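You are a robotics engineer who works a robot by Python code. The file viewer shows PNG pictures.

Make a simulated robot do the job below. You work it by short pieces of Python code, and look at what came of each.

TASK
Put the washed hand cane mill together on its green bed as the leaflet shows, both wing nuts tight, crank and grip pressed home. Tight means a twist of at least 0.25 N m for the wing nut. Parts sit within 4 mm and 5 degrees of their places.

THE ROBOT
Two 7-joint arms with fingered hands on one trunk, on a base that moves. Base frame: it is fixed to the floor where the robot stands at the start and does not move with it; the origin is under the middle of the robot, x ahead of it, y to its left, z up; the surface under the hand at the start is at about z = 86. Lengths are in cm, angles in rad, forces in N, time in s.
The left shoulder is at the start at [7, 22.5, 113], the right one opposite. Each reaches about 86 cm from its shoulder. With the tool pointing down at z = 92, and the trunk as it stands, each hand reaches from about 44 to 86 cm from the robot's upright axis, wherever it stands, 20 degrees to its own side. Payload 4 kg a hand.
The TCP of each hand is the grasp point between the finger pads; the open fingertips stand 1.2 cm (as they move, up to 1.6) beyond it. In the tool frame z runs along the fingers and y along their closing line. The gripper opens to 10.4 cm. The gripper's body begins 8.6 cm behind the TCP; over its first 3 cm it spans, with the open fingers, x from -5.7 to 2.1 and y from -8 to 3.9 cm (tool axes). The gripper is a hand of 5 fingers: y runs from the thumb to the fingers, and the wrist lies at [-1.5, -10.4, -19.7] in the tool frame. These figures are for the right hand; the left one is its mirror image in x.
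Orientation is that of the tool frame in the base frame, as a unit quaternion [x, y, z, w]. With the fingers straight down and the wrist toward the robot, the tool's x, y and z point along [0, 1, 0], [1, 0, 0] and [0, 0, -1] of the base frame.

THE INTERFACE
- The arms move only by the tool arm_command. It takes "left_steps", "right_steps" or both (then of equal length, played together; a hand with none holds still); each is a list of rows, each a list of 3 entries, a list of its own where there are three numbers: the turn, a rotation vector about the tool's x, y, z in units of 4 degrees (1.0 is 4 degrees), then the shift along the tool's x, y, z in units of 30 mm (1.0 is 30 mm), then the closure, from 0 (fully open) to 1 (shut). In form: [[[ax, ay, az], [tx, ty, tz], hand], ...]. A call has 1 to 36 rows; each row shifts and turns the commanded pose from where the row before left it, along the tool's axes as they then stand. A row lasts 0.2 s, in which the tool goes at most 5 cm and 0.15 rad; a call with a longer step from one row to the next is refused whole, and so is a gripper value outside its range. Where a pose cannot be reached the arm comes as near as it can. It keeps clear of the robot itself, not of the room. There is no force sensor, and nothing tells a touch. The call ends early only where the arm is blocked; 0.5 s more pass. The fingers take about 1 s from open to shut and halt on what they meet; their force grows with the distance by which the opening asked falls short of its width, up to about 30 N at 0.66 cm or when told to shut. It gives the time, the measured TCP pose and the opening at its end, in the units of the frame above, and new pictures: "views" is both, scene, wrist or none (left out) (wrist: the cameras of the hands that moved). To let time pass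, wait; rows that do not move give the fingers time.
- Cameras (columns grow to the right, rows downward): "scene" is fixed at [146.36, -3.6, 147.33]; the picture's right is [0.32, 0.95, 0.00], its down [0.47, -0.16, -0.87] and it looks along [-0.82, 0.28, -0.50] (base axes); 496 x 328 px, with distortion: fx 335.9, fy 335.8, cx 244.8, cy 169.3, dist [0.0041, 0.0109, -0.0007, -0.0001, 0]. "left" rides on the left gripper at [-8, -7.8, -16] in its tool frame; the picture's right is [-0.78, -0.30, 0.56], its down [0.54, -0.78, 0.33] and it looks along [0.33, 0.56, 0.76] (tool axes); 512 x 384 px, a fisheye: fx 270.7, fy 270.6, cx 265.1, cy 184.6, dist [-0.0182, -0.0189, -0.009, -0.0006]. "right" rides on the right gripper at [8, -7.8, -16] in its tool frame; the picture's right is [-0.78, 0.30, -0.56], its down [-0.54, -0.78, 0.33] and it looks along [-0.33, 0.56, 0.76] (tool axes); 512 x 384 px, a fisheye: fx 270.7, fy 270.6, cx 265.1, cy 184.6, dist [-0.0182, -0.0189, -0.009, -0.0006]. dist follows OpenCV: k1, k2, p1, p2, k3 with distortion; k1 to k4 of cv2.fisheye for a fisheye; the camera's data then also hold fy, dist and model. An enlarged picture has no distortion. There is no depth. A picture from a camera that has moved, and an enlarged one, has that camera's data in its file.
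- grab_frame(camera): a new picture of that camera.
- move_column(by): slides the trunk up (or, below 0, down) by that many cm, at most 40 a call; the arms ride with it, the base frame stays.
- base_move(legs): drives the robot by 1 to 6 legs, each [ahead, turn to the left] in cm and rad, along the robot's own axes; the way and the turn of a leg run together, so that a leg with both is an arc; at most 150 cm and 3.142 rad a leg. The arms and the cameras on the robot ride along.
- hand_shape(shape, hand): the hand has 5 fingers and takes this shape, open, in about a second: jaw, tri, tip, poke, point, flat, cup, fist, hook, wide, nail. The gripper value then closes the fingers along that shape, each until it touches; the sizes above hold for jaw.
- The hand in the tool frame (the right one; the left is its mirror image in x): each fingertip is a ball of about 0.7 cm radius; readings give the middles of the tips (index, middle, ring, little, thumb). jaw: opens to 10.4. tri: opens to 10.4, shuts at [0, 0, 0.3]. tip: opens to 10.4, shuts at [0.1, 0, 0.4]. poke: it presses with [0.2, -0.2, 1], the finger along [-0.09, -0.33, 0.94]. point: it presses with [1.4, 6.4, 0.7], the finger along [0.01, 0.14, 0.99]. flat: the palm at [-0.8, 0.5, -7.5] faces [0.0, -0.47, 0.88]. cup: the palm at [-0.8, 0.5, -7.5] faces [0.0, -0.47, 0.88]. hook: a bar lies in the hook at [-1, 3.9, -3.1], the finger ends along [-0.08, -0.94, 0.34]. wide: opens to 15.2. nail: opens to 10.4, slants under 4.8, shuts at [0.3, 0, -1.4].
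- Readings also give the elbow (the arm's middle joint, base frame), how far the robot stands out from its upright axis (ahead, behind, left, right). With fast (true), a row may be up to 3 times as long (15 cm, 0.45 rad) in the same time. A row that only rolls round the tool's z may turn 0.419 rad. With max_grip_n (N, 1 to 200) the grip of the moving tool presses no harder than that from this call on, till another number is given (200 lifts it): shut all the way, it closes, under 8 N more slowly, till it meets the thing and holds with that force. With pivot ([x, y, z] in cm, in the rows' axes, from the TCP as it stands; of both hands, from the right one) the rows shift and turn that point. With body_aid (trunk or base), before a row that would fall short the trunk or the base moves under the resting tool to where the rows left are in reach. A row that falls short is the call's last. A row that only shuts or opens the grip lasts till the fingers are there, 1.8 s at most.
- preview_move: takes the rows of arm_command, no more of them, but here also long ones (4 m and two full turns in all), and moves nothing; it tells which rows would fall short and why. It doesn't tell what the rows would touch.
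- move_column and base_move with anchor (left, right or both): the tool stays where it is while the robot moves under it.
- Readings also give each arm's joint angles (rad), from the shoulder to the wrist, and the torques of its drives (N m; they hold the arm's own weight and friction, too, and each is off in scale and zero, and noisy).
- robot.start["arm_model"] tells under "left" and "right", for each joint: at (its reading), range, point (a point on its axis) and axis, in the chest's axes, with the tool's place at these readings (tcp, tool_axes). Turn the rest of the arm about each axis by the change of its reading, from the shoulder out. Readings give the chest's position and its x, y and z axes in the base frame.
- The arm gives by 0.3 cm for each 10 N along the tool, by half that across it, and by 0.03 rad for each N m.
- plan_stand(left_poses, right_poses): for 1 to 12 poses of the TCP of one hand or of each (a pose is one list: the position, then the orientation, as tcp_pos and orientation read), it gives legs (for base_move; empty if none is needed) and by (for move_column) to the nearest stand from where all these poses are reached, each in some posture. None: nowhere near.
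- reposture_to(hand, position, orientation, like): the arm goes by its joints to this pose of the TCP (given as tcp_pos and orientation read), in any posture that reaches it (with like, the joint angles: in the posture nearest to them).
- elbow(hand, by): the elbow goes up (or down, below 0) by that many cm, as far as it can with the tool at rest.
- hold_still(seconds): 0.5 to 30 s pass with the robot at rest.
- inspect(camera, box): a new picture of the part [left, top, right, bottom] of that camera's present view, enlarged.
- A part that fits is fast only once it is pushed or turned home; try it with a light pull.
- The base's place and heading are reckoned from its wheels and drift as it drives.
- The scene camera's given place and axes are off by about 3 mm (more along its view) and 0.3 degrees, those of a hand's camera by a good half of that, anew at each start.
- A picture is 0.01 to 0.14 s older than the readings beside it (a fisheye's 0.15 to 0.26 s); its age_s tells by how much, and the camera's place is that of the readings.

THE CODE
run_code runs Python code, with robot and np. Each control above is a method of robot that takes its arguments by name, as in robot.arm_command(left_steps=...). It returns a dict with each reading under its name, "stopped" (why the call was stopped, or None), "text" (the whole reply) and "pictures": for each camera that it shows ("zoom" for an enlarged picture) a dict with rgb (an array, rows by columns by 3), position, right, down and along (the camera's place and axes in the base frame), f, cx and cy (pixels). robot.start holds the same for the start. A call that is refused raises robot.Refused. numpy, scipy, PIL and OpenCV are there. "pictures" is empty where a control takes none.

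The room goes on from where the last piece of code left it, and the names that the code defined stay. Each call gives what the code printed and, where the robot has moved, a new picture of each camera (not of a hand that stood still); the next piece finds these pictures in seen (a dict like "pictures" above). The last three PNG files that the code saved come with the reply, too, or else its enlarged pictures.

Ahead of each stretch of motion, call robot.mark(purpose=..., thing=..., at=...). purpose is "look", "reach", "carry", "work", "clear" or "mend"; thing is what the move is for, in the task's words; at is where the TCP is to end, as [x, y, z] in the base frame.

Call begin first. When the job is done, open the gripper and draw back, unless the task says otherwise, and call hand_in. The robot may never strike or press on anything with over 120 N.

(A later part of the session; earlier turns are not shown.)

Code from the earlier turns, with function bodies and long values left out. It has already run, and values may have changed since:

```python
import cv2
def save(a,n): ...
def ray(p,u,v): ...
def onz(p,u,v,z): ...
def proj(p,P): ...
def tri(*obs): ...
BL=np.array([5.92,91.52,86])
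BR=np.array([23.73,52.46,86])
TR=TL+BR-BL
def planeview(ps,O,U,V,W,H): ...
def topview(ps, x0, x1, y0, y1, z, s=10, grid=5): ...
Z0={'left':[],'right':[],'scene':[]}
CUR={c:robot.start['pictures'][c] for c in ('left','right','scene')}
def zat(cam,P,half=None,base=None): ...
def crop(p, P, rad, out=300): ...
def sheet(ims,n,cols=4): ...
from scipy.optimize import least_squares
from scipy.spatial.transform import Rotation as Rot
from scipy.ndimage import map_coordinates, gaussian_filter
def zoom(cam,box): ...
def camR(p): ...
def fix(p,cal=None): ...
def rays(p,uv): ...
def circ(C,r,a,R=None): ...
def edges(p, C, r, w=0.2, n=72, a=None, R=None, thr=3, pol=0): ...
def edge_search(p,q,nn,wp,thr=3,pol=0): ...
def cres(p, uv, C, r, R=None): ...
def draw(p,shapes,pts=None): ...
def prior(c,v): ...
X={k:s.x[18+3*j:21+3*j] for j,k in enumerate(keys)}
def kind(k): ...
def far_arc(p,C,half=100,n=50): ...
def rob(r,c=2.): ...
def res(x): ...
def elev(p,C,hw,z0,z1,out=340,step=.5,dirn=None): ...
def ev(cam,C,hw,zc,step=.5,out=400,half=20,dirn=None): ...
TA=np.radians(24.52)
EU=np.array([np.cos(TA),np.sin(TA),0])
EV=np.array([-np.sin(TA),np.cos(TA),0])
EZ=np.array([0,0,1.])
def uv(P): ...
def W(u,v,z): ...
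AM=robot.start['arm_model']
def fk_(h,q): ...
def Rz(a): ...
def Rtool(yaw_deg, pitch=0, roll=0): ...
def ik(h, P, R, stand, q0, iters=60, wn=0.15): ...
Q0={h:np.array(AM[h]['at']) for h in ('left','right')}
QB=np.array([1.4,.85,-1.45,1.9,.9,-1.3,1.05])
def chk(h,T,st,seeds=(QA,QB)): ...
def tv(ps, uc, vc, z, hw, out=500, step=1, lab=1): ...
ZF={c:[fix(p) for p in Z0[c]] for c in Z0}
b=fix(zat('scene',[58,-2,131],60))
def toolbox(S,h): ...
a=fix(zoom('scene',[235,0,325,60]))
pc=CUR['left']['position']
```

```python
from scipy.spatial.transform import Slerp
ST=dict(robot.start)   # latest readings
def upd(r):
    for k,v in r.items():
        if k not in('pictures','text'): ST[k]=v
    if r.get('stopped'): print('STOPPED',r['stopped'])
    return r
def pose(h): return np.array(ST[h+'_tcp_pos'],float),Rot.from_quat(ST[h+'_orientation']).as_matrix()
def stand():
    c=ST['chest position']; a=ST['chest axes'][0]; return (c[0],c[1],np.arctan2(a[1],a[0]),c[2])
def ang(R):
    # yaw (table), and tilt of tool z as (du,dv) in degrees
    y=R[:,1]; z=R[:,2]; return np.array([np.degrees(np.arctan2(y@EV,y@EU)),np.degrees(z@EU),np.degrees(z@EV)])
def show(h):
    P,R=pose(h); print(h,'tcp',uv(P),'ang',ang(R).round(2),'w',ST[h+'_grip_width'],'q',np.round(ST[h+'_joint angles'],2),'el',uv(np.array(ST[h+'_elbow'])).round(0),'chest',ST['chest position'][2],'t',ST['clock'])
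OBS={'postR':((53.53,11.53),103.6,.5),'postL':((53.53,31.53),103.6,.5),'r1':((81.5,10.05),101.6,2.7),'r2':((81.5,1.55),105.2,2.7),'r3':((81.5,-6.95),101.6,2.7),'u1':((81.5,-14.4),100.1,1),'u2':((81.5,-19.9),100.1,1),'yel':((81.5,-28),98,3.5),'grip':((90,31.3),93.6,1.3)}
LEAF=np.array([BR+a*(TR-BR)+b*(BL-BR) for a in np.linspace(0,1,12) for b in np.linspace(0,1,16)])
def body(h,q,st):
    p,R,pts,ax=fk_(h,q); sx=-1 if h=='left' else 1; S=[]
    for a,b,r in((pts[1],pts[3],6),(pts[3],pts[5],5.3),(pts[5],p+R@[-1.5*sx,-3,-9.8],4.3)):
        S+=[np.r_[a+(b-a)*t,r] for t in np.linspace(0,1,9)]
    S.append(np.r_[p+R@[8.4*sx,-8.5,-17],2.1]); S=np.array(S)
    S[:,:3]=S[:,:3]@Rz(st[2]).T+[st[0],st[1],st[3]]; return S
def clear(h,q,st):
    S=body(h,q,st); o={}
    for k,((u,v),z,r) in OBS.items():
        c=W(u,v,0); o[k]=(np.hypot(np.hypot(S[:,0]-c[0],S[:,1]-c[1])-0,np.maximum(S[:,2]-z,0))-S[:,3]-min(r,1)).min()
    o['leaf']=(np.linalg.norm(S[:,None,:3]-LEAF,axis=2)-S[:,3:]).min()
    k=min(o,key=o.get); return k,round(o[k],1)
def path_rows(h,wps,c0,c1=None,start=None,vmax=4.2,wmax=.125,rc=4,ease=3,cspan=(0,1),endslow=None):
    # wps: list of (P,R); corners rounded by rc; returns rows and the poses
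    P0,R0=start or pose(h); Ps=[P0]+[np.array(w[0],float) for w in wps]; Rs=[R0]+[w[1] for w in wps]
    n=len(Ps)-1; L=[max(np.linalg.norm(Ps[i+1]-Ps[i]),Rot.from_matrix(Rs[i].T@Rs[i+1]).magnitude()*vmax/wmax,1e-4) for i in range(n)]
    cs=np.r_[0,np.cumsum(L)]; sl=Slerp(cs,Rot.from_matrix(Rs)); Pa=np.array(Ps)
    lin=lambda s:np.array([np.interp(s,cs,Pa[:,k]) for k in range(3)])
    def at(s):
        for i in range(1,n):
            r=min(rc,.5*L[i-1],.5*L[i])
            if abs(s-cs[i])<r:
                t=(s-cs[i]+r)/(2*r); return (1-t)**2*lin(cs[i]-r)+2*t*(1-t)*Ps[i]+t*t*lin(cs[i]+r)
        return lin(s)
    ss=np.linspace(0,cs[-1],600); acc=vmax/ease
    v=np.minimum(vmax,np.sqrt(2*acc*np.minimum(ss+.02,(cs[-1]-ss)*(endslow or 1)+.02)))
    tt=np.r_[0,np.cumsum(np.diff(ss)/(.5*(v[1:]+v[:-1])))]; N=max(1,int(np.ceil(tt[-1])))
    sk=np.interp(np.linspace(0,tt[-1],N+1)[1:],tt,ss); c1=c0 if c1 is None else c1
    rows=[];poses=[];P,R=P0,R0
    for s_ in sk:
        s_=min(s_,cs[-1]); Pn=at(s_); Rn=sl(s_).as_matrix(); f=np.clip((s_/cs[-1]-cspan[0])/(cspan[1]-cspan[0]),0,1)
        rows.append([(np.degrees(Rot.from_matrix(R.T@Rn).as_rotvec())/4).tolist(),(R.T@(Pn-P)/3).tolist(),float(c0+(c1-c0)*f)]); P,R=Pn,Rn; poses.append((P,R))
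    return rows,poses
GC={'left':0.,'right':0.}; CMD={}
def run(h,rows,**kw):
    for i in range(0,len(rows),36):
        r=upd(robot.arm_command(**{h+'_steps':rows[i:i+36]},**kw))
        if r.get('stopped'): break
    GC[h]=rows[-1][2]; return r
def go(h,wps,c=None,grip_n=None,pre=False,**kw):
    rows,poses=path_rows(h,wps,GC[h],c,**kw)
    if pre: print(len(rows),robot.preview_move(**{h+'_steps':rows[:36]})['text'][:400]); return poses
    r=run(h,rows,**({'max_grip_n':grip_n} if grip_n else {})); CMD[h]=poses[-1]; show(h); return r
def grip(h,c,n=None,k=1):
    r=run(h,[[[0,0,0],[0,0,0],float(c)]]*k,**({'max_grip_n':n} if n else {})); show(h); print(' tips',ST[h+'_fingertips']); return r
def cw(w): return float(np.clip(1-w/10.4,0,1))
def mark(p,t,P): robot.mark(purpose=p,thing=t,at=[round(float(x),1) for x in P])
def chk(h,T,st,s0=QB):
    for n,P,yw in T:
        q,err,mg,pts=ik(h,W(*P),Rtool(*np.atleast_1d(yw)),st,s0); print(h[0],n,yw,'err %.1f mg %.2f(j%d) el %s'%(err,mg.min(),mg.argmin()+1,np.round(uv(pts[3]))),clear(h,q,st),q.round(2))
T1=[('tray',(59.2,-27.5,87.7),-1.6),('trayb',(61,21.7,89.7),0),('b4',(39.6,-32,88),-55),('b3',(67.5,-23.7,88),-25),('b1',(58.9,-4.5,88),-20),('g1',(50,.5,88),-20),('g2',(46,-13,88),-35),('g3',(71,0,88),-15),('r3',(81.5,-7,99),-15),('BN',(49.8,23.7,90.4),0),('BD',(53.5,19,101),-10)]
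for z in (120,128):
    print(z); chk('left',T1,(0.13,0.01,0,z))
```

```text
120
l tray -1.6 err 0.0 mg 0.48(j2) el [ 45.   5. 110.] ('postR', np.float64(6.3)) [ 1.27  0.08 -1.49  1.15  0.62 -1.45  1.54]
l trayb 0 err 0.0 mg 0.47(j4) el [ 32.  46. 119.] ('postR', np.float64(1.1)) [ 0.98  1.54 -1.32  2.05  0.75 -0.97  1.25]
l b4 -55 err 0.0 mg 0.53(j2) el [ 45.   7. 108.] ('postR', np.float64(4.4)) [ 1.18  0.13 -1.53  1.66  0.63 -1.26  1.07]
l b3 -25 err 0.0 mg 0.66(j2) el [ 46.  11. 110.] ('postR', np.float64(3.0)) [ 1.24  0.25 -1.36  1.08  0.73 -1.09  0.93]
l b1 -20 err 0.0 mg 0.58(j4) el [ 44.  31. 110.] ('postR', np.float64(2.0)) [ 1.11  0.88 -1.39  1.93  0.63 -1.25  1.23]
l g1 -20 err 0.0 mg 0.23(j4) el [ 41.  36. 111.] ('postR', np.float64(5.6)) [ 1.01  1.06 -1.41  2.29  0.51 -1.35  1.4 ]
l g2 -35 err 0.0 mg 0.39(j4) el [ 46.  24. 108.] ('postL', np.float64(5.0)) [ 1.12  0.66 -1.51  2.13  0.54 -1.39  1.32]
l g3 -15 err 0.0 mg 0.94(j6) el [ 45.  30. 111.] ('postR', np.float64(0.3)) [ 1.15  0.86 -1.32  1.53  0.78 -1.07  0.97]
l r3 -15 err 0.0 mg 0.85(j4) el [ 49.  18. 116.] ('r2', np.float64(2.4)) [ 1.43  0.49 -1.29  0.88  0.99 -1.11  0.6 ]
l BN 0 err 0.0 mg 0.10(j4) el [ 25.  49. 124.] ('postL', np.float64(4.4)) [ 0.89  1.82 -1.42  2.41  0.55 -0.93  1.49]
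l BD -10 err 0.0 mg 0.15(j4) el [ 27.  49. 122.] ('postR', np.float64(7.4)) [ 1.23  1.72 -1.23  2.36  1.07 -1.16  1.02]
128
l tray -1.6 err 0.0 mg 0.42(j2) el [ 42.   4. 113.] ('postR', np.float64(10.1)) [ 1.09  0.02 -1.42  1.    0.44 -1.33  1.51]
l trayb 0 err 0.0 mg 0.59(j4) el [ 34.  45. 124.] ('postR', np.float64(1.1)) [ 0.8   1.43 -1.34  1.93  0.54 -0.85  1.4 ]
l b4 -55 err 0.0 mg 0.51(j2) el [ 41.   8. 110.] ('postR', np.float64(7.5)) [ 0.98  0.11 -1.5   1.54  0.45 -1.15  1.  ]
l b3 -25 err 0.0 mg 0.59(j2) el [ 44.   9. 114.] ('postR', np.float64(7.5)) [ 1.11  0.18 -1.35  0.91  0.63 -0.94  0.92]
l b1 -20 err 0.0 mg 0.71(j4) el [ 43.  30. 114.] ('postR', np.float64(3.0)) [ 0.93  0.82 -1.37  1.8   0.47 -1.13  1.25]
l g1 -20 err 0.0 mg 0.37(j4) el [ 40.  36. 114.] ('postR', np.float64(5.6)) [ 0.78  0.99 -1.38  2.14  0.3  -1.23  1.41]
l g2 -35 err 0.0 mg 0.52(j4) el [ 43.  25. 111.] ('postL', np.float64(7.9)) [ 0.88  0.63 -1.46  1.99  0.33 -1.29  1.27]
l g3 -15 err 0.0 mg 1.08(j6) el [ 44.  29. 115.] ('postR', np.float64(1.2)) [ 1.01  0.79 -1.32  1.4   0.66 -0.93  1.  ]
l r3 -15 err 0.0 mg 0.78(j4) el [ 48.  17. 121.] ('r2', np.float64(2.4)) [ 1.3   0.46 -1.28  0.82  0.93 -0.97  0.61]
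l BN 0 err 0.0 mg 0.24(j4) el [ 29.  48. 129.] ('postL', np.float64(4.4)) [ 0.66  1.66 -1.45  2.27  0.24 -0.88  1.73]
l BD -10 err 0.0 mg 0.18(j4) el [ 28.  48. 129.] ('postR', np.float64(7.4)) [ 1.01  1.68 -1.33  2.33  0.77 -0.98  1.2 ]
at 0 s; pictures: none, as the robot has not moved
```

```python
def ike(h,P,R,st,q0,elz,iters=80):
    Rc=Rz(st[2]); Pc=Rc.T@(np.array(P)-np.array([st[0],st[1],st[3]])); Rt=Rc.T@R
    rg=np.array(AM[h]['range']); q=np.array(q0,float)
    def f(q):
        p,Rr,pts,ax=fk_(h,q); return np.r_[(Pc-p)*10,Rot.from_matrix(Rt@Rr.T).as_rotvec()*300,(pts[3][2]+st[3]-elz)*.3,(q-q0)*.3]
    s=least_squares(f,np.clip(q,rg[:,0]+.06,rg[:,1]-.06),bounds=(rg[:,0]+.05,rg[:,1]-.05)); q=s.x
    p,Rr,pts,ax=fk_(h,q); return q,np.linalg.norm(s.fun[:6])/10,np.minimum(q-rg[:,0],rg[:,1]-q),pts@Rc.T+np.array([st[0],st[1],st[3]])
st=(0.13,0.01,0,128)
for n,P,yw in [('trayhov',(59.2,-27.5,97),-1.6)]+T1:
    q,err,mg,pts=ike('left',W(*P),Rtool(yw),st,QB,125); print(n,'err %.1f mg %.2f(j%d) el %s'%(err,mg.min(),mg.argmin()+1,np.round(uv(pts[3]))),clear('left',q,st),q.round(2))
    if n=='trayhov': qh=q
Sr=body('right',Q0['right'],st)
for t in np.linspace(0,1,9):
    q=Q0['left']+(qh-Q0['left'])*t; p,R,pts,ax=fk_('left',q); S=body('left',q,st)
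    d=(np.linalg.norm(S[:,None,:3]-Sr[None,:,:3],axis=2)-S[:,3:]-Sr[:,3]).min()
    print(uv(p+[0,0,128]).round(0),uv(pts[3]+[0,0,128]).round(0),clear('left',q,st),round(d,1),np.linalg.norm(S[:,:3]-[61,-3,139],axis=1).min().round(0))
```

```text
trayhov err 0.0 mg 0.47(j2) el [ 46.   4. 125.] ('postR', np.float64(17.4)) [ 1.49  0.07 -1.83  1.17  0.93 -1.32  1.69]
tray err 0.0 mg 0.27(j3) el [ 43.  -1. 125.] ('postR', np.float64(20.0)) [ 1.51 -0.11 -2.29  1.    1.17 -0.99  1.86]
trayb err 0.0 mg 0.59(j4) el [ 34.  45. 125.] ('postR', np.float64(1.1)) [ 1.11  1.44 -1.69  1.93  0.53 -0.83  1.45]
b4 err 0.0 mg 0.37(j2) el [ 45.   1. 125.] ('postR', np.float64(18.8)) [ 1.51 -0.03 -2.16  1.54  0.71 -0.82  1.59]
b3 err 0.0 mg 0.24(j3) el [ 46.   5. 125.] ('u2', np.float64(10.8)) [ 1.51  0.07 -2.32  0.91  1.26 -0.58  1.29]
b1 err 0.0 mg 0.44(j3) el [ 48.  26. 125.] ('postR', np.float64(4.8)) [ 1.49  0.75 -2.12  1.8   0.55 -0.92  1.69]
g1 err 0.0 mg 0.34(j3) el [ 46.  31. 125.] ('postR', np.float64(5.6)) [ 1.48  0.89 -2.23  2.14  0.33 -1.09  1.87]
g2 err 0.0 mg 0.37(j3) el [ 49.  18. 125.] ('postR', np.float64(11.3)) [ 1.51  0.49 -2.2   1.99  0.45 -1.06  1.85]
g3 err 0.0 mg 0.46(j3) el [ 48.  26. 125.] ('postR', np.float64(3.9)) [ 1.49  0.74 -2.1   1.4   0.82 -0.67  1.39]
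r3 err 0.0 mg 0.78(j4) el [ 49.  17. 125.] ('r2', np.float64(2.4)) [ 1.48  0.47 -1.74  0.82  1.24 -0.83  0.71]
BN err 0.0 mg 0.05(j3) el [ 26.  49. 125.] ('postL', np.float64(4.4)) [ 1.82  1.73 -2.52  2.27  0.3  -0.93  1.54]
BD err 0.0 mg 0.18(j4) el [ 27.  48. 125.] ('postR', np.float64(7.4)) [ 2.06  1.72 -2.3   2.33  0.78 -1.08  1.09]
[ 56.  24. 133.] [ 30.  47. 134.] ('leaf', np.float64(28.2)) 33.0 50.0
[ 60.  25. 125.] [ 32.  47. 127.] ('leaf', np.float64(18.7)) 33.0 51.0
[ 63.  21. 116.] [ 34.  44. 121.] ('leaf', np.float64(12.4)) 33.0 49.0
[ 64.  13. 108.] [ 38.  39. 117.] ('leaf', np.float64(7.8)) 33.0 45.0
[ 64.   2. 102.] [ 42.  33. 115.] ('postL', np.float64(8.7)) 33.0 38.0
[61. -8. 98.] [ 45.  26. 115.] ('postR', np.float64(7.3)) 31.7 30.0
[ 59. -16.  96.] [ 47.  18. 117.] ('postR', np.float64(7.9)) 27.2 25.0
[ 58. -23.  95.] [ 47.  11. 120.] ('postR', np.float64(11.4)) 23.2 24.0
[ 59. -27.  97.] [ 46.   4. 125.] ('postR', np.float64(17.4)) 21.8 23.0
at 0 s; pictures: none, as the robot has not moved
```

```python
Pg=W(59.19,-27.59,87.75); Rg=Rtool(-1.55)
mark('reach','juice tray',Pg)
upd(robot.move_column(by=15)); show('left')
Ph=Pg+[0,0,13]
q,err,mg,pts=ike('left',Ph,Rg,stand(),QB,126); print(q)
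upd(robot.reposture_to(hand='left',position=Ph.tolist(),orientation=Rot.from_matrix(Rg).as_quat().tolist(),like=q.tolist())); show('left'); show('right')
print(ST['robot x, y, heading'],ST['chest position'],ST['chest axes'])
```

```text
left tcp [ 56.35   24.042 133.24 ] ang [-24.52   0.     0.  ] w 10.35 q [ 0.17  1.7   0.56  1.84  1.7  -1.61  0.34] el [ 30.  47. 134.] chest 128.07 t 2.4
[ 1.516  0.088 -1.736  1.206  0.925 -1.4    1.641]
left tcp [ 59.284 -27.691 100.69 ] ang [-1.36  0.13  0.22] w 10.33 q [ 1.47  0.09 -1.66  1.2   0.86 -1.44  1.61] el [ 46.   4. 124.] chest 128.02 t 6.6
right tcp [ 54.565 -28.231 138.56 ] ang [-24.52  -0.21  -0.08] w 10.35 q [ 1.97  0.18 -1.19  1.13 -1.94  1.76 -2.28] el [ 23. -40. 142.] chest 128.02 t 6.6
[-0.08, -0.09, 0.008] [0.07, -0.06, 128.02] [[1.0, 0.0, -0.0003], [0.0, 1.0, -0.0001], [0.0003, 0.0001, 1.0]]
at 7 s; pictures: scene, right, left
```

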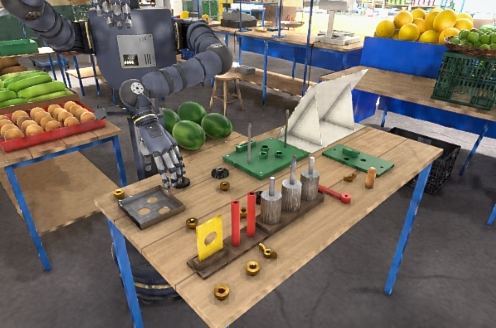

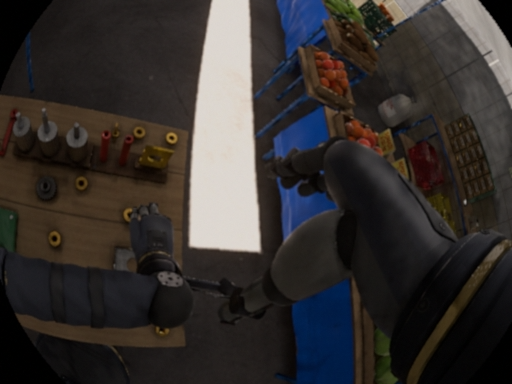

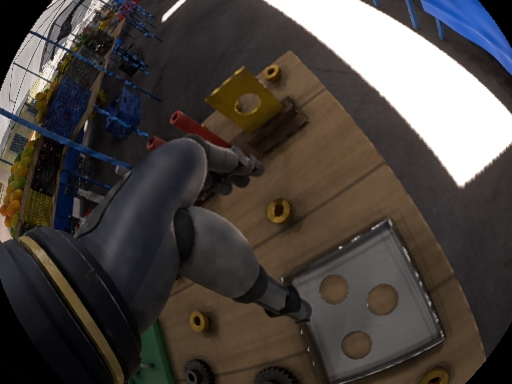

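```python
def look(*cams_):
    for c in cams_:
        p=dict(robot.grab_frame(camera=c)['pictures'][c]); p['cam']=c; CUR[c]=p
OFF=np.zeros(3)  # reported frame -> world after base moves (x,y,yaw)
def zfit(cam,P,rad_cm):
    p=fix(CUR[cam]); P=np.array(P,float); d=np.linalg.norm(P-p['position'])
    half=max(rad_cm/d*p['f']*1.1*(1.5 if cam=='scene' else 1),14)
    return zat(cam,P,min(half,150),base=p)
def samples(o,cp):
    # object-frame points and tangents visible from camera position cp
    c=o['R'].T@(cp-o['t']); P=[];T=[]
    for f in o['m']:
        if f[0]=='c':
            n=int(np.clip(f[2]*40,36,90)); a=np.arange(n)*2*np.pi/n; C=np.array(f[1],float); e=np.stack([np.cos(a),np.sin(a),0*a],1)
            s=(e@(c-C))/np.linalg.norm((c-C)[:2])
            k={'all':s>-2,'near':s>.2,'far':s<-.1}[f[3] if len(f)>3 else 'all']
            P.append((C+f[2]*e)[k]); T.append(np.stack([-e[:,1],e[:,0],0*a],1)[k])
        elif f[0]=='s':
            d=c[:2]-f[1]; D=np.linalg.norm(d)
            if D<=f[2]*1.05: continue
            n=int(np.clip((f[4]-f[3])*12,5,40))
            for sg in(-1,1):
                a=np.arctan2(d[1],d[0])+sg*np.arccos(f[2]/D); z=np.linspace(f[3],f[4],n)
                P.append(np.stack([f[1][0]+f[2]*np.cos(a)+0*z,f[1][1]+f[2]*np.sin(a)+0*z,z],1)); T.append(np.tile([0,0,1.],(n,1)))
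        elif f[0]=='l':
            A_,B_=np.array(f[1],float),np.array(f[2],float); L=np.linalg.norm(B_-A_); n=int(np.clip(L*8,4,50))
            if len(f)>3 and np.dot(f[3],c-A_)<=0: continue
            P.append(A_+(B_-A_)*np.linspace(.06,.94,n)[:,None]); T.append(np.tile((B_-A_)/L,(n,1)))
    return np.vstack(P),np.vstack(T)
def occluded(Pw,cp,objs):
    d=cp-Pw; d/=np.linalg.norm(d,axis=1)[:,None]; S=Pw[:,None]+d[:,None]*np.r_[np.arange(.12,3,.12),np.arange(3,25,.3)][None,:,None]; bad=np.zeros(len(Pw),bool)
    for o in objs:
        if not o.get('solid'): continue
        Q=(S-o['t'])@o['R']
        for s in o['solid']:
            if s[0]=='box': bad|=((Q>np.array(s[1])+.03)&(Q<np.array(s[2])-.03)).all(2).any(1); continue
            (x,y),r,z0,z1=s[:4]; rr=np.hypot(Q[...,0]-x,Q[...,1]-y); bad|=((rr<r-.03)&(rr>(s[4]+.03 if len(s)>4 else -1))&(Q[...,2]>z0+.03)&(Q[...,2]<z1-.03)).any(1)
    return bad
def search(z,q,nn,wp,thr):
    if 'G' not in z:
        f=np.sqrt(z['rgb'].astype(np.float32)*255); z['G']=np.concatenate([gaussian_filter(f,(1.2,1.2,0),order=(0,1,0)),gaussian_filter(f,(1.2,1.2,0),order=(1,0,0))],2)
    s=np.arange(-wp-1,wp+1.01,.5); H,Wd=z['rgb'].shape[:2]; pts=(q[:,None]+s[None,:,None]*nn[:,None]).astype(np.float32)
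    ins=(pts.min((1,2))>2)&(pts[...,0].max(1)<Wd-3)&(pts[...,1].max(1)<H-3)
    g=np.stack([map_coordinates(z['G'][...,k],[pts[...,1],pts[...,0]],order=1) for k in range(6)],-1)
    gn=np.linalg.norm(g[...,:3]*nn[:,None,:1]+g[...,3:]*nn[:,None,1:],axis=2); gt=np.linalg.norm(-g[...,:3]*nn[:,None,1:]+g[...,3:]*nn[:,None,:1],axis=2)
    pk=np.zeros_like(gn,bool); pk[:,1:-1]=(gn[:,1:-1]>=gn[:,:-2])&(gn[:,1:-1]>=gn[:,2:]); sc=np.sqrt(gn)*pk*(gt<.4*gn)*(gn>thr)*(1-.6*(s/(wp+1))**2)
    i=np.clip(sc.argmax(1),1,len(s)-2); r=np.arange(len(q)); a,b,c=gn[r,i-1],gn[r,i],gn[r,i+1]
    off=np.clip(.5*(a-c)/np.minimum(a-2*b+c,-1e-6),-1,1)
    return q+(s[i]+off*.5)[:,None]*nn,ins&(sc.max(1)>0)
def obj(m,t,R=None,st=.5,sr=3.,solid=None,rad=3,cams=('left','scene'),ctr=(0,0,0)):
    if isinstance(m,dict): solid=m.get('solid'); rad=m['rad']; ctr=m.get('ctr',ctr); m=m['m']
    R=Rz(TA) if R is None else R
    return dict(m=m,t=np.array(t,float),R=R.copy(),t0=np.array(t,float),R0=R.copy(),st=np.ones(3)*st,sr=np.radians(np.ones(3)*sr),solid=solid,rad=rad,cams=cams,ctr=np.array(ctr,float))
def fit(O,ws=(.3,.18,.1,.06,.05),camsig=(.15,.08),thr=1.5,pic='f.png',out=280,quiet=False,extra=(),free=('left','right')):
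    cs=sorted({c for o in O.values() for c in o['cams']}); dc={c:np.zeros(6) for c in cs}; ks=list(O)
    for o in O.values():
        if 'z' not in o: o['z']={c:zfit(c,o['t']+o['R']@o['ctr'],o['rad']) for c in o['cams']}
    def cam(z,d): return fix(fix(z),d) if not hasattr(fix,'two') else fix2(z,d)
    for w in ws:
        D=[]
        for k,o in O.items():
            for c,z in o['z'].items():
                p=cam(z,dc[c]); P,T=samples(o,p['position']); Pw=P@o['R'].T+o['t']; ok=~occluded(Pw,p['position'],list(O.values())+list(extra)); P,T,Pw=P[ok],T[ok],Pw[ok]
                if len(P)==0: continue
                q=proj(p,Pw); t=proj(p,Pw+.01*T@o['R'].T)-q; t/=np.linalg.norm(t,axis=1)[:,None]; nn=np.stack([t[:,1],-t[:,0]],1)
                ppc=p['f']/np.dot(o['t']-p['position'],p['along']); e,ok=search(z,q,nn,max(w*ppc,1.5),thr)
                D.append((k,c,P[ok],nn[ok],e[ok],ppc,len(P)))
        def unpack(x):
            ps={k:(O[k]['t0']+x[6*i:6*i+3],Rot.from_rotvec(x[6*i+3:6*i+6]).as_matrix()@O[k]['R0']) for i,k in enumerate(ks)}
            return ps,{c:x[6*len(ks)+6*i:6*len(ks)+6*i+6] for i,c in enumerate(cs)}
        def res(x,raw=False):
            ps,d=unpack(x); r=[x[6*i:6*i+6]/np.r_[O[k]['st'],O[k]['sr']] for i,k in enumerate(ks)]
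            r+=[np.r_[d[c][:3]/np.radians(camsig[0]),d[c][3:]/camsig[1]]*(1 if c in free else 20) for c in cs]; rr=[]
            for k,c,P,nn,e,ppc,n in D:
                if len(P)==0: rr.append(np.zeros(0)); continue
                rr.append(((proj(cam(O[k]['z'][c],d[c]),P@ps[k][1].T+ps[k][0])-e)*nn).sum(1)/ppc)
            if raw: return rr
            return np.concatenate(r+[rob(a/max(.012,w/8))*.5 for a in rr])
        x0=np.concatenate([np.r_[O[k]['t']-O[k]['t0'],Rot.from_matrix(O[k]['R']@O[k]['R0'].T).as_rotvec()] for k in ks]+[dc[c] for c in cs])
        s=least_squares(res,x0,x_scale='jac',max_nfev=12); ps,dc=unpack(s.x)
        for k in ks: O[k]['t'],O[k]['R']=ps[k]
    rr=res(s.x,True); ims=[]
    for (k,c,P,nn,e,ppc,n),a in zip(D,rr):
        o=O[k]; o.setdefault('q',{})[c]='%d/%d'%((abs(a)<.03).sum(),n); o.setdefault('E',{})[c]=(P[abs(a)<.03],nn[abs(a)<.03],e[abs(a)<.03],ppc)
        if pic:
            p=cam(o['z'][c],dc[c]); C=o['t']+o['R']@o['ctr']; im=crop(p,C,o['rad'],out).copy()
            a_=C-p['position']; dist=np.linalg.norm(a_); a_/=dist; up=EZ if abs(a_[2])<.97 else np.array([1.,0,0]); r_=np.cross(a_,up); r_/=np.linalg.norm(r_)
            vc=dict(position=p['position'],along=a_,right=r_,down=np.cross(a_,r_),f=out/2/o['rad']*dist,cx=out/2-.5,cy=out/2-.5,rgb=im)
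            Pa,_=samples(o,p['position']); Pw=Pa@o['R'].T+o['t']; Pw=Pw[~occluded(Pw,p['position'],list(O.values())+list(extra))]
            ims.append(draw(vc,[Pw])['rgb'])
    if pic: sheet(ims,pic,min(len(ims),4))
    if not quiet:
        for k,o in O.items():
            ax=o['R'][:,2]; x_=o['R'][:,0]; print(k,uv(o['t']),'tilt',np.degrees([ax@EU,ax@EV]).round(2),'yaw',np.degrees(np.arctan2(x_@EV,x_@EU)).round(2),o.get('q'))
        for c in cs:
            if c in free: print(' cam',c,np.degrees(dc[c][:3]).round(2),dc[c][3:].round(2))
    return dc
def rect(x0,x1,y0,y1,z): return [('l',(x0,y0,z),(x1,y0,z)),('l',(x1,y0,z),(x1,y1,z)),('l',(x1,y1,z),(x0,y1,z)),('l',(x0,y1,z),(x0,y0,z))]
ZT=86.1
BUSH=dict(m=[('c',(0,0,0),1.648),('c',(0,0,0),.86),('c',(0,0,-.9),1.648,'near'),('s',(0,0),1.648,-.8,-.1)],solid=[((0,0),1.648,-.9,0),((0,0),1.1,-2.1,-.9)],rad=2.6,ctr=(0,0,-.6))
GEAR=dict(m=[('c',(0,0,0),1.397),('c',(0,0,0),.86)],solid=[((0,0),1.397,-1.2,0),((0,0),3.1,-2.4,-1.2)],rad=3.8,ctr=(0,0,-1))
HOLES=[(0,0),(3.697,4.695),(-3.697,4.695)]
TRAY=dict(m=[('c',(x,y,.2),1.79) for x,y in HOLES],rad=7,ctr=(0,2.4,0))
look('left','scene')
O={'tray':obj(TRAY,np.r_[X['tD'][:2],86.093],Rz(TA-np.radians(1.55)),st=.003,sr=(.01,.01,.2)),'b3':obj(BUSH,X['b3'],st=.003,sr=.01),'b1':obj(BUSH,X['b1'],st=.003,sr=.01,cams=('left',)),'b4':obj(BUSH,X['b4'],st=.003,sr=.01,cams=('left',))}
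dc=fit(O,camsig=(.4,.3))
```

```text
tray [ 51.766 -30.039  86.096] tilt [-0. -0.] yaw -1.46 {'left': '197/213', 'scene': '139/213'}
b3 [ 67.537 -23.691  88.213] tilt [-0.  0.] yaw -0.0 {'left': '140/146', 'scene': '132/145'}
b1 [58.863 -4.502 88.213] tilt [0. 0.] yaw 0.0 {'left': '132/145'}
b4 [ 39.625 -31.979  88.218] tilt [-0. -0.] yaw 0.0 {'left': '134/145'}
 cam left [-0.29  0.59  0.27] [-0.26  0.21  0.06]
at 7 s; pictures: f.png
```

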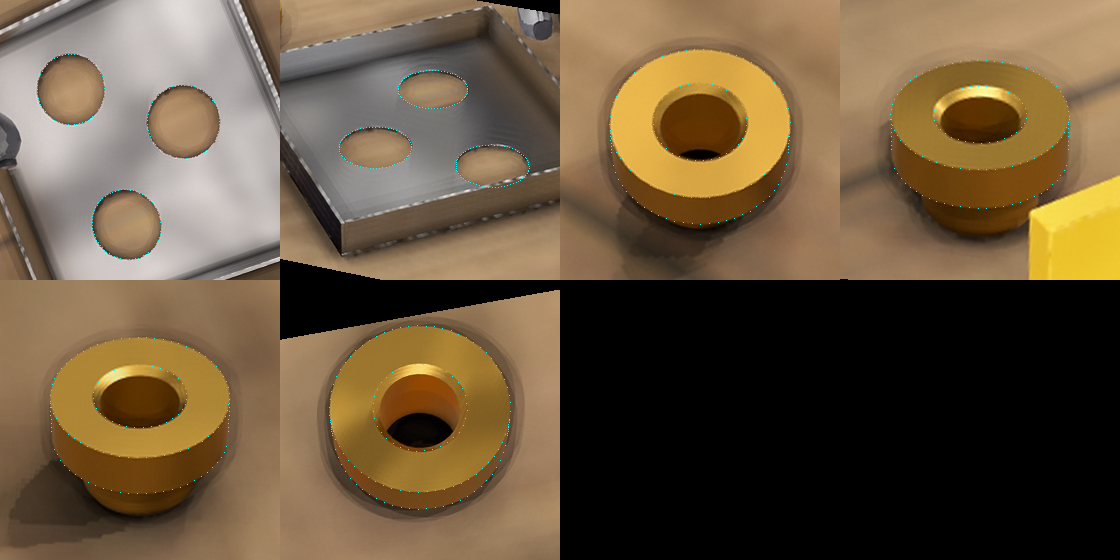

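```python
LOG=[]
def vis_tool(h,d):
    # tool pose implied by the fitted camera pose
    p=fix(CUR[h]); q=fix(p,d); M=camR(q)@camR(p).T; P,R=pose(h)
    return q['position']+M@(P-p['position']),M@R
def logit(h,d,name=''):
    Pv,Rv=vis_tool(h,d); P,R=pose(h); LOG.append(dict(h=h,name=name,raw={k:v for k,v in CUR[h].items() if k!='rgb'},fit={k:v for k,v in fix(fix(CUR[h]),d).items() if k!='rgb'},P=P,R=R,cmd=CMD.get(h),Pv=Pv,Rv=Rv,q=ST[h+'_joint angles']))
    s='vision tool %s ang %s | vis-read %s'%(uv(Pv),ang(Rv).round(2),uv(Pv-P).round(2))
    if h in CMD: s+=' vis-cmd %s'%uv(Pv-CMD[h][0]).round(2)
    print(s); return Pv,Rv
CMD['left']=(Ph,Rg)
logit('left',dc['left'],'trayhover')
look('right')
O={k:obj(BUSH,X[k],st=.003,sr=.01,cams=('right',)) for k in ('b1','b2')}
O['g3']=obj(GEAR,X['g3'],st=.003,sr=.01,cams=('right',))
d2=fit(O,camsig=(.4,.3),pic=None,ws=(.5,.3,.15,.08)); logit('right',d2['right'])
P,R=pose('left'); p=CUR['left']; print(R.T@(p['position']-P),R.T@camR(p))
p=robot.start['pictures']['left']; R=Rot.from_quat(robot.start['left_orientation']).as_matrix(); print(R.T@(p['position']-robot.start['left_tcp_pos']),R.T@camR(p))
p,R,pts,ax=fk_('left',np.array(ST['left_joint angles'])); print(uv(p+ST['chest position']),ang(R))
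```

```text
vision tool [ 59.099 -27.447 100.604] ang [-1.6  -0.5   0.01] | vis-read [-0.19  0.24 -0.09] vis-cmd [-0.09  0.14 -0.15]
b1 [58.863 -4.501 88.214] tilt [ 0. -0.] yaw -0.0 {'right': '140/145'}
b2 [73.477 -9.749 88.218] tilt [-0. -0.] yaw -0.0 {'right': '140/146'}
g3 [70.951  0.225 88.515] tilt [0. 0.] yaw 0.0 {'right': '65/91'}
 cam right [-0.26 -0.14 -0.04] [0.17 0.14 0.28]
vision tool [ 54.446 -28.517 138.358] ang [-24.59  -0.48   0.05] | vis-read [-0.12 -0.29 -0.2 ]
[ -7.901  -7.613 -16.098] [[-0.777  0.535  0.332]
 [-0.297 -0.776  0.556]
 [ 0.556  0.333  0.762]]
[ -7.91  -7.65 -16.03] [[-0.775  0.536  0.333]
 [-0.297 -0.776  0.557]
 [ 0.557  0.333  0.761]]
[ 59.211 -27.724 100.764] [-1.488  0.101  0.188]
at 7 s; pictures: 198_zoom.png, 199_zoom.png, 200_zoom.png
```

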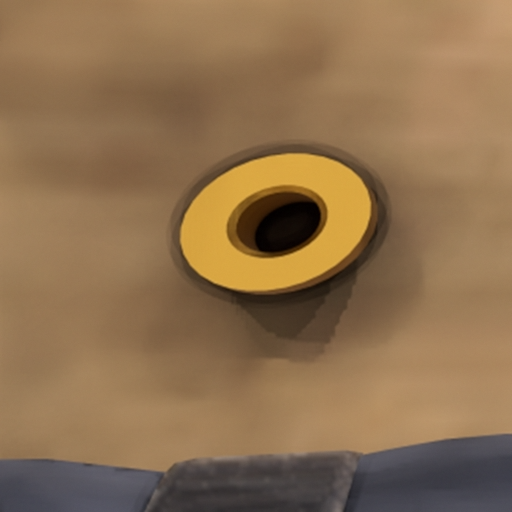

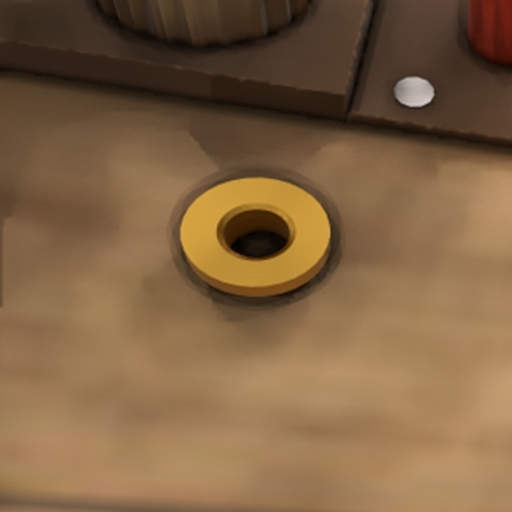

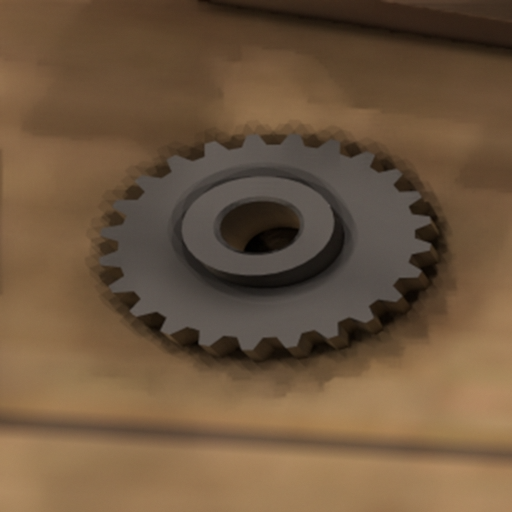

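```python
def nopic(): save(np.zeros((8,8,3),np.uint8),'n.png')
def go(h,wps,c=None,grip_n=None,pre=False,**kw):
    rows,poses=path_rows(h,wps,GC[h],c,start=CMD.get(h),**kw)
    if pre: print(len(rows),robot.preview_move(**{h+'_steps':rows[:36]})['text'][:400]); return poses
    r=run(h,rows,**({'max_grip_n':grip_n} if grip_n else {})); CMD[h]=poses[-1]; show(h); print('  read-cmd',uv(pose(h)[0]-CMD[h][0]).round(2),'rows',len(rows)); return r
go('left',[(W(59.25,-27.65,88.1),Rg)],c=cw(2.8),cspan=(0,.6),endslow=.5)
print(ST['left_fingertips'])
look('left','scene')
O={'tray':obj(TRAY,np.r_[X['tD'][:2],86.093],Rz(TA-np.radians(1.46)),st=.003,sr=(.01,.01,.01),cams=('left',))}
dc=fit(O,camsig=(.4,.3),pic=None); logit('left',dc['left'],'traygrasp')
C=W(59.2,-27.6,88)
sheet([crop(fix(zfit(c,C,5)),C,5,400) for c in ('left','scene')],'f.png',2)
```

```text
left tcp [ 59.332 -27.658  88.15 ] ang [-1.36 -0.02  0.25] w 2.75 q [ 1.27  0.01 -1.75  0.99  0.73 -1.24  1.66] el [ 44.   3. 118.] chest 127.79 t 8.4
  read-cmd [ 0.08 -0.01  0.05] rows 7
[[-0.63, 1.86, 0.36], [1.13, 2.1, 0.37], [2.73, 2.1, 0.03], [4.33, 2.36, -1.16], [0.02, -1.99, 0.29]]
tray [ 51.768 -30.039  86.093] tilt [-0. -0.] yaw -1.46 {'left': '180/213'}
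 cam left [ 0.07  0.21 -0.05] [-0.16  0.12  0.13]
vision tool [ 59.357 -27.497  88.068] ang [-1.43 -0.07  0.05] | vis-read [ 0.02  0.16 -0.08] vis-cmd [ 0.11  0.15 -0.03]
at 8 s; pictures: scene, left, f.png
```

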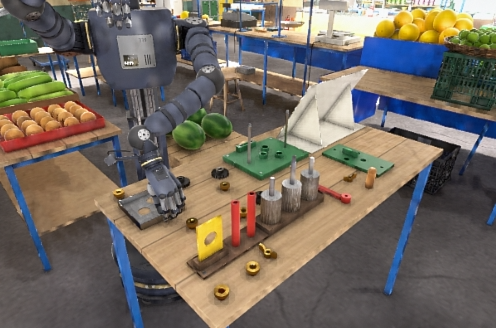

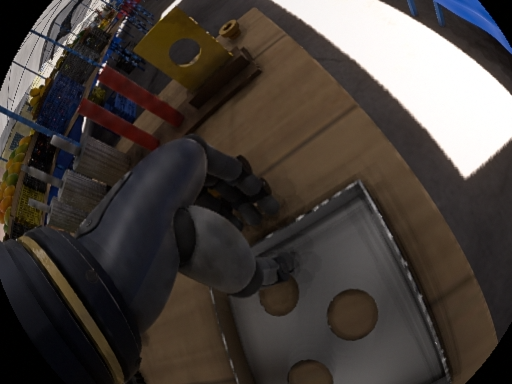

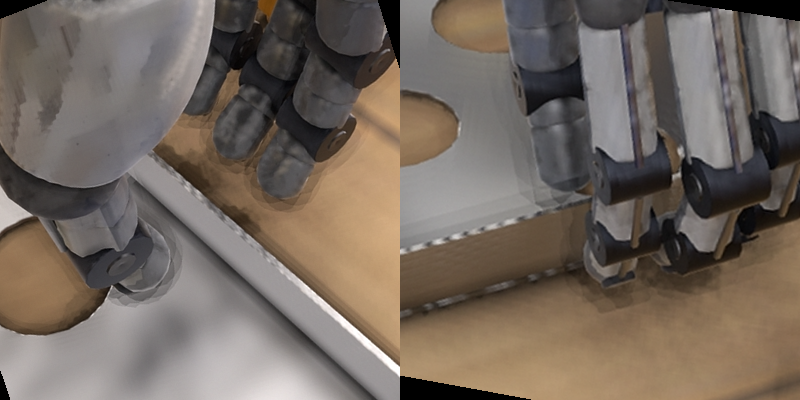

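```python
go('left',[(W(59.15,-27.65,87.7),Rg)])
grip('left',1.0)
mark('carry','juice tray',W(60.9,21.5,89.7))
go('left',[(W(59.15,-27.65,93.5),Rg)],vmax=3)
look('left','scene')
O={'tray':obj(TRAY,np.r_[X['tD'][:2],86.093+5.8],Rz(TA-np.radians(1.46)),st=1,sr=10)}
dc=fit(O,ws=(.9,.6,.3,.15,.08,.05),out=400)
```

```text
left tcp [ 59.121 -27.639  87.68 ] ang [-1.26  0.13  0.22] w 2.74 q [ 1.27  0.   -1.78  0.98  0.74 -1.23  1.67] el [ 43.   3. 118.] chest 128.03 t 8.9
  read-cmd [-0.03  0.01 -0.02] rows 1
left tcp [ 59.14  -27.647  87.66 ] ang [-1.36 -0.02  0.25] w 0.01 q [ 1.27  0.   -1.78  0.98  0.74 -1.23  1.67] el [ 43.   3. 118.] chest 128.01 t 10.4
 tips [[-0.51, 0.08, 0.41], [1.1, 0.25, 0.36], [2.76, 0.07, 0.09], [4.31, 0.29, -1.22], [-0.02, -0.94, 0.22]]
left tcp [ 59.207 -27.645  93.56 ] ang [-1.36  0.23  0.28] w 0.01 q [ 1.36  0.05 -1.72  1.11  0.78 -1.34  1.65] el [ 45.   4. 121.] chest 128.01 t 11.9
  read-cmd [0.06 0.01 0.06] rows 5
tray [ 51.555 -30.197  91.923] tilt [9.22 1.94] yaw -5.16 {'left': '23/213', 'scene': '36/213'}
 cam left [ 0.03 -0.01  0.07] [-0.04 -0.02  0.02]
at 12 s; pictures: scene, left, f.png
```

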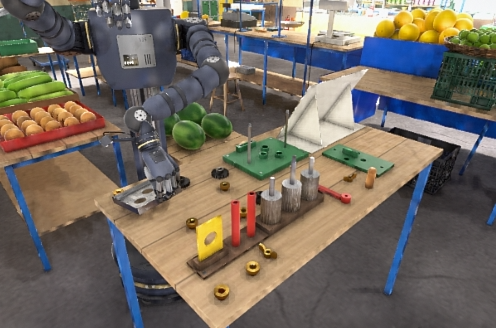

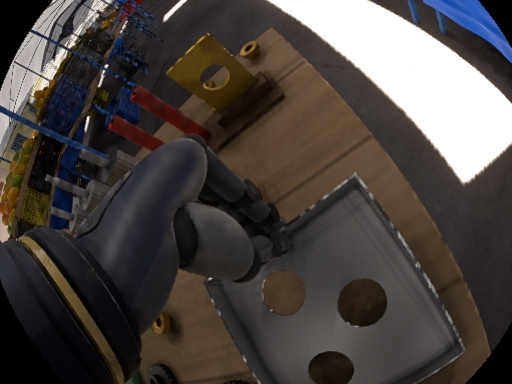

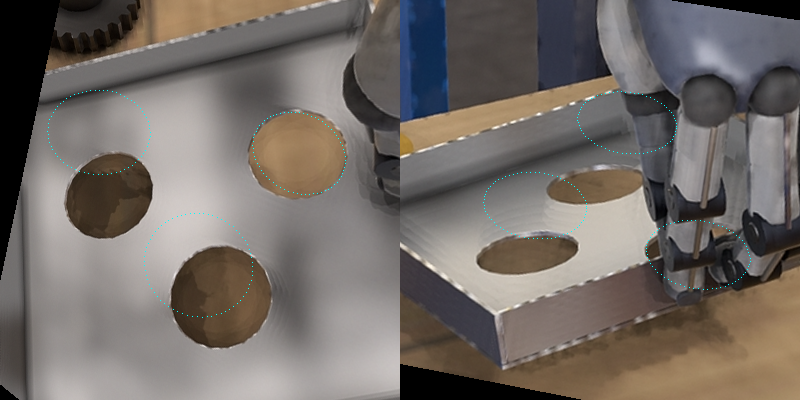

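```python
def vcam(p,C,rad,out):
    a_=np.array(C,float)-p['position']; dist=np.linalg.norm(a_); a_/=dist; up=EZ if abs(a_[2])<.97 else np.array([1.,0,0]); r_=np.cross(a_,up); r_/=np.linalg.norm(r_)
    return dict(position=p['position'],along=a_,right=r_,down=np.cross(a_,r_),f=out/2/rad*dist,cx=out/2-.5,cy=out/2-.5)
o=O['tray']; C=o['t']+o['R']@o['ctr']; vl=vcam(fix(o['z']['left']),C,7,400); vs=vcam(fix(o['z']['scene']),C,7,400)
def res(x):
    R=Rot.from_rotvec(x[3:]).as_matrix()@Rz(TA); H=np.array([[a,b,.2] for a,b in HOLES])@R.T+x[:3]
    return np.r_[(proj(vl,H)-[[221,297],[298,154],[109,195]]).ravel(),(proj(vs,H[[0,2]])-[[127,253],[197,185]]).ravel()]
s=least_squares(res,np.r_[o['t'],0,0,0]); print(s.fun.round(0))
O={'tray':obj(TRAY,s.x[:3],Rot.from_rotvec(s.x[3:]).as_matrix()@Rz(TA),st=1,sr=10)}
dc=fit(O,out=300)
o=O['tray']; print([uv(o['t']+o['R']@np.array(c)) for c in ([7.35,2.65,0],[7.35,2.65,2],[-7.45,9.8,0],[-7.45,-4.5,0])])
```

```text
[-0. -3.  1. -0. -0. -3. -3.  1. -3.  1.]
tray [ 52.13  -30.719  90.378] tilt [-11.56  -3.05] yaw 4.4 {'left': '147/213', 'scene': '134/213'}
 cam left [-0.26 -0.15  0.1 ] [-0.16  0.06 -0.12]
[array([ 59.079, -27.528,  91.985]), array([ 58.675, -27.635,  93.941]), array([ 44.034, -21.519,  89.208]), array([ 45.24 , -35.759,  88.682])]
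at 12 s; pictures: f.png
```

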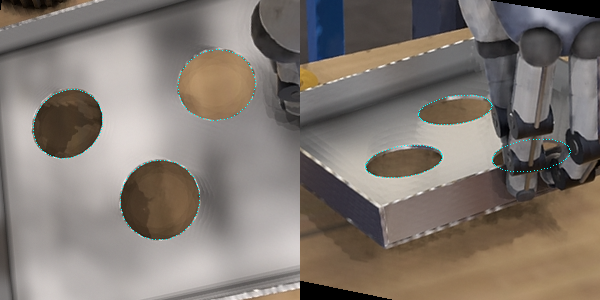

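```python
G={}
def setG(h,o): P,R=CMD[h]; G[h]=(R.T@(o['t']-P),R.T@o['R'])
def toolfor(h,t,R): Rt=R@G[h][1].T; return (np.array(t)-Rt@G[h][0],Rt)
def objnow(h): P,R=CMD[h]; return P+R@G[h][0],R@G[h][1]
setG('left',O['tray']); R0=Rz(TA)
wp=[toolfor('left',W(53,-20,100),R0),toolfor('left',W(53.5,-3,107.5),R0),toolfor('left',W(53.53,19.03,107.5),R0),toolfor('left',W(53.53,19.03,91),R0)]
print(uv(wp[-1][0]),ang(wp[-1][1]))
ps=go('left',wp,pre=True,vmax=3.6,endslow=.5)
q=np.array(ST['left_joint angles'])
for P,R in ps[::3]+ps[-1:]:
    q,err,mg,pts=ik('left',P,R,stand(),q,iters=20); print(uv(P).round(0),round(err,1),clear('left',q,stand()),q.round(2))
```

```text
[61.252 21.609 92.474] [ -6.519 -11.768  -2.109]
24 every row is in reach
left fingertips at the last pose, as now bent (base frame): [[47.1, 44.5, 92.1], [46.5, 46.1, 92.2], [45.9, 47.6, 92.3], [45.7, 49.2, 93.4], [45.9, 44.7, 92.4]]
[ 59. -27.  94.] 0.0 ('postR', np.float64(13.0)) [ 1.33  0.08 -1.65  1.14  0.74 -1.36  1.61]
[ 60. -20.  99.] 0.0 ('postR', np.float64(13.2)) [ 1.39  0.35 -1.54  1.39  0.92 -1.39  1.46]
[ 61. -11. 104.] 0.0 ('leaf', np.float64(15.4)) [ 1.46  0.63 -1.49  1.63  1.06 -1.43  1.36]
[ 61.  -1. 108.] 0.0 ('leaf', np.float64(14.0)) [ 1.52  0.92 -1.46  1.82  1.16 -1.44  1.25]
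[ 61.   9. 109.] 0.0 ('postR', np.float64(12.2)) [ 1.51  1.21 -1.43  1.92  1.22 -1.39  1.07]
[ 61.  19. 109.] 0.0 ('leaf', np.float64(12.4)) [ 1.46  1.47 -1.39  1.92  1.31 -1.29  0.82]
[ 61.  22. 101.] 0.0 ('postL', np.float64(7.9)) [ 1.28  1.51 -1.45  1.89  1.22 -1.05  0.82]
[61. 22. 94.] 0.0 ('postL', np.float64(5.1)) [ 1.12  1.46 -1.49  1.83  1.1  -0.89  0.9 ]
[61. 22. 92.] 0.0 ('postL', np.float64(4.6)) [ 1.05  1.44 -1.45  1.81  1.08 -0.86  0.91]
at 12 s; pictures: scene
```

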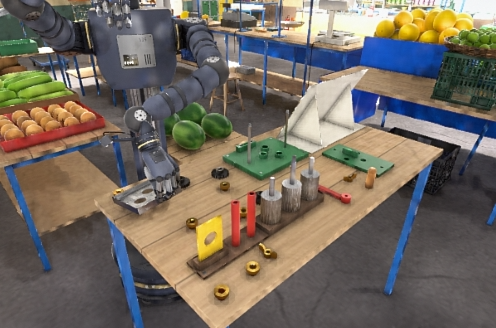

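```python
wp[-1]=toolfor('left',W(53.53,19.03,91.3),R0)
go('left',wp,vmax=3.6,endslow=.5)
look('left','scene')
BED=dict(m=[('c',(x,y,1.425),1.696) for x,y in HOLES]+[('c',(x,y,1.425),1.27) for x,y in HOLES],solid=[((x,y),1.696,0,1.425) for x,y in HOLES],rad=7,ctr=(0,2.4,1))
BEDT=np.r_[X['BD'][:2],88.1]
SCREW=dict(m=[('c',(0,0,0),.49)],rad=1.5)
SLOT=dict(m=rect(-1.15,1.15,-4.52,4.52,0),rad=5,solid=[('box',(-1.15,-4.52,-2.2),(1.15,4.52,0))])
def ref(m,t,cams=('left',),R=None): return obj(m,t,R,st=.003,sr=.01,cams=cams)
t,R=objnow('left')
TRAY['solid']=[('box',(-7.45,-4.5,0),(-7.25,9.8,2)),('box',(7.25,-4.5,0),(7.45,9.8,2)),('box',(-7.45,-4.5,0),(7.45,-4.3,2)),('box',(-7.45,9.6,0),(7.45,9.8,2))]
O={'tray':obj(TRAY,t,R,st=1,sr=10),'s2':ref(SCREW,X['s2']),'s3':ref(SCREW,X['s3']),'bed':ref(BED,BEDT)}
dc=fit(O,out=300,ws=(.4,.25,.15,.08,.05),camsig=(.3,.2)); logit('left',dc['left'],'trayhov')
```

```text
left tcp [61.396 21.565 92.77 ] ang [ -6.36 -11.68  -2.07] w 0.01 q [ 1.2   1.44 -1.61  1.81  1.08 -0.84  0.92] el [ 34.  45. 126.] chest 128.37 t 17.2
  read-cmd [ 0.14 -0.04 -0.  ] rows 24
tray [53.628 19.335 90.981] tilt [-1.99  1.63] yaw -2.23 {'left': '152/213', 'scene': '136/189'}
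s2 [61.531  9.537 88.237] tilt [-0.  0.] yaw -0.0 {'left': '36/36'}
s3 [43.84   9.535 88.232] tilt [ 0. -0.] yaw -0.0 {'left': '36/36'}
bed [53.532 19.033 88.101] tilt [ 0. -0.] yaw 0.0 {'left': '108/351'}
 cam left [ 0.06 -0.16  0.08] [-0.12 -0.04 -0.06]
vision tool [61.506 21.651 92.908] ang [ -6.39 -11.56  -1.94] | vis-read [0.11 0.09 0.14] vis-cmd [0.25 0.04 0.13]
at 17 s; pictures: scene, left, f.png
```

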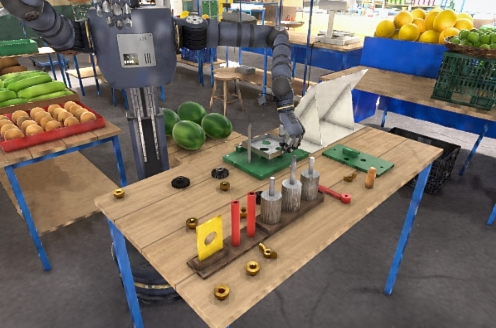

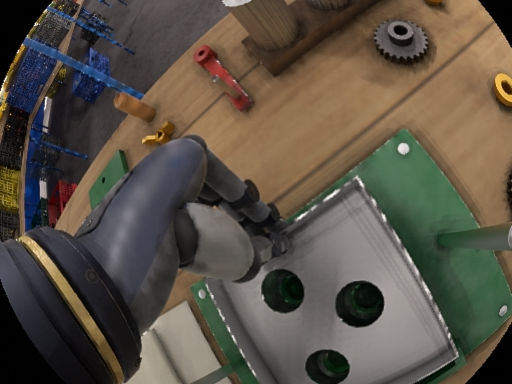

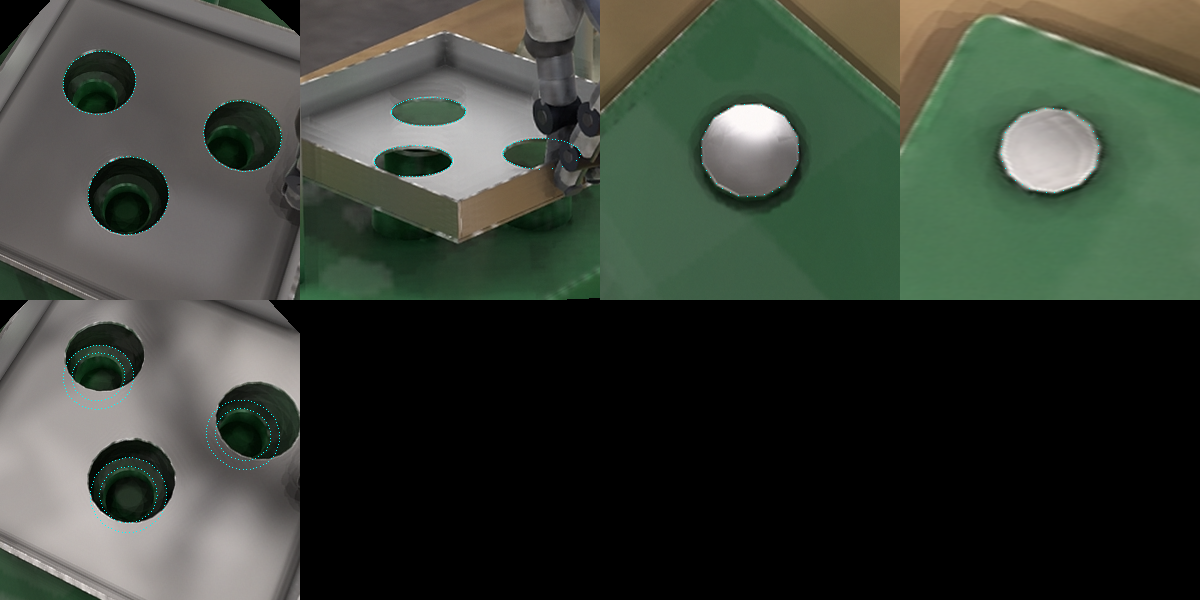

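```python
setG('left',O['tray'])
go('left',[toolfor('left',W(53.53,19.03,89.8),R0)],vmax=1.2)
look('left','scene'); t,R=objnow('left')
O={'tray':obj(TRAY,t,R,st=1,sr=10),'s2':ref(SCREW,X['s2']),'s3':ref(SCREW,X['s3']),'bed':ref(BED,BEDT)}
dc=fit(O,out=300,ws=(.2,.1,.06,.04),camsig=(.3,.2)); logit('left',dc['left'],'trayhov')
```

```text
left tcp [61.177 21.566 91.32 ] ang [ -3.93 -13.99  -1.22] w 0.01 q [ 1.18  1.4  -1.62  1.78  1.08 -0.88  0.96] el [ 35.  44. 125.] chest 128.37 t 18.3
  read-cmd [ 0.06  0.01 -0.07] rows 4
tray [53.462 19.079 89.874] tilt [0.48 0.87] yaw -0.43 {'left': '154/213', 'scene': '132/198'}
s2 [61.53   9.538 88.236] tilt [-0.  0.] yaw 0.0 {'left': '36/36'}
s3 [43.84   9.534 88.232] tilt [0. 0.] yaw -0.0 {'left': '36/36'}
bed [53.534 19.032 88.1  ] tilt [-0. -0.] yaw 0.0 {'left': '179/351'}
 cam left [ 0.19 -0.2   0.19] [ 0.04  0.08 -0.  ]
vision tool [61.191 21.609 91.329] ang [ -4.12 -13.79  -1.02] | vis-read [0.01 0.04 0.01] vis-cmd [ 0.07  0.05 -0.06]
at 18 s; pictures: scene, left, f.png
```

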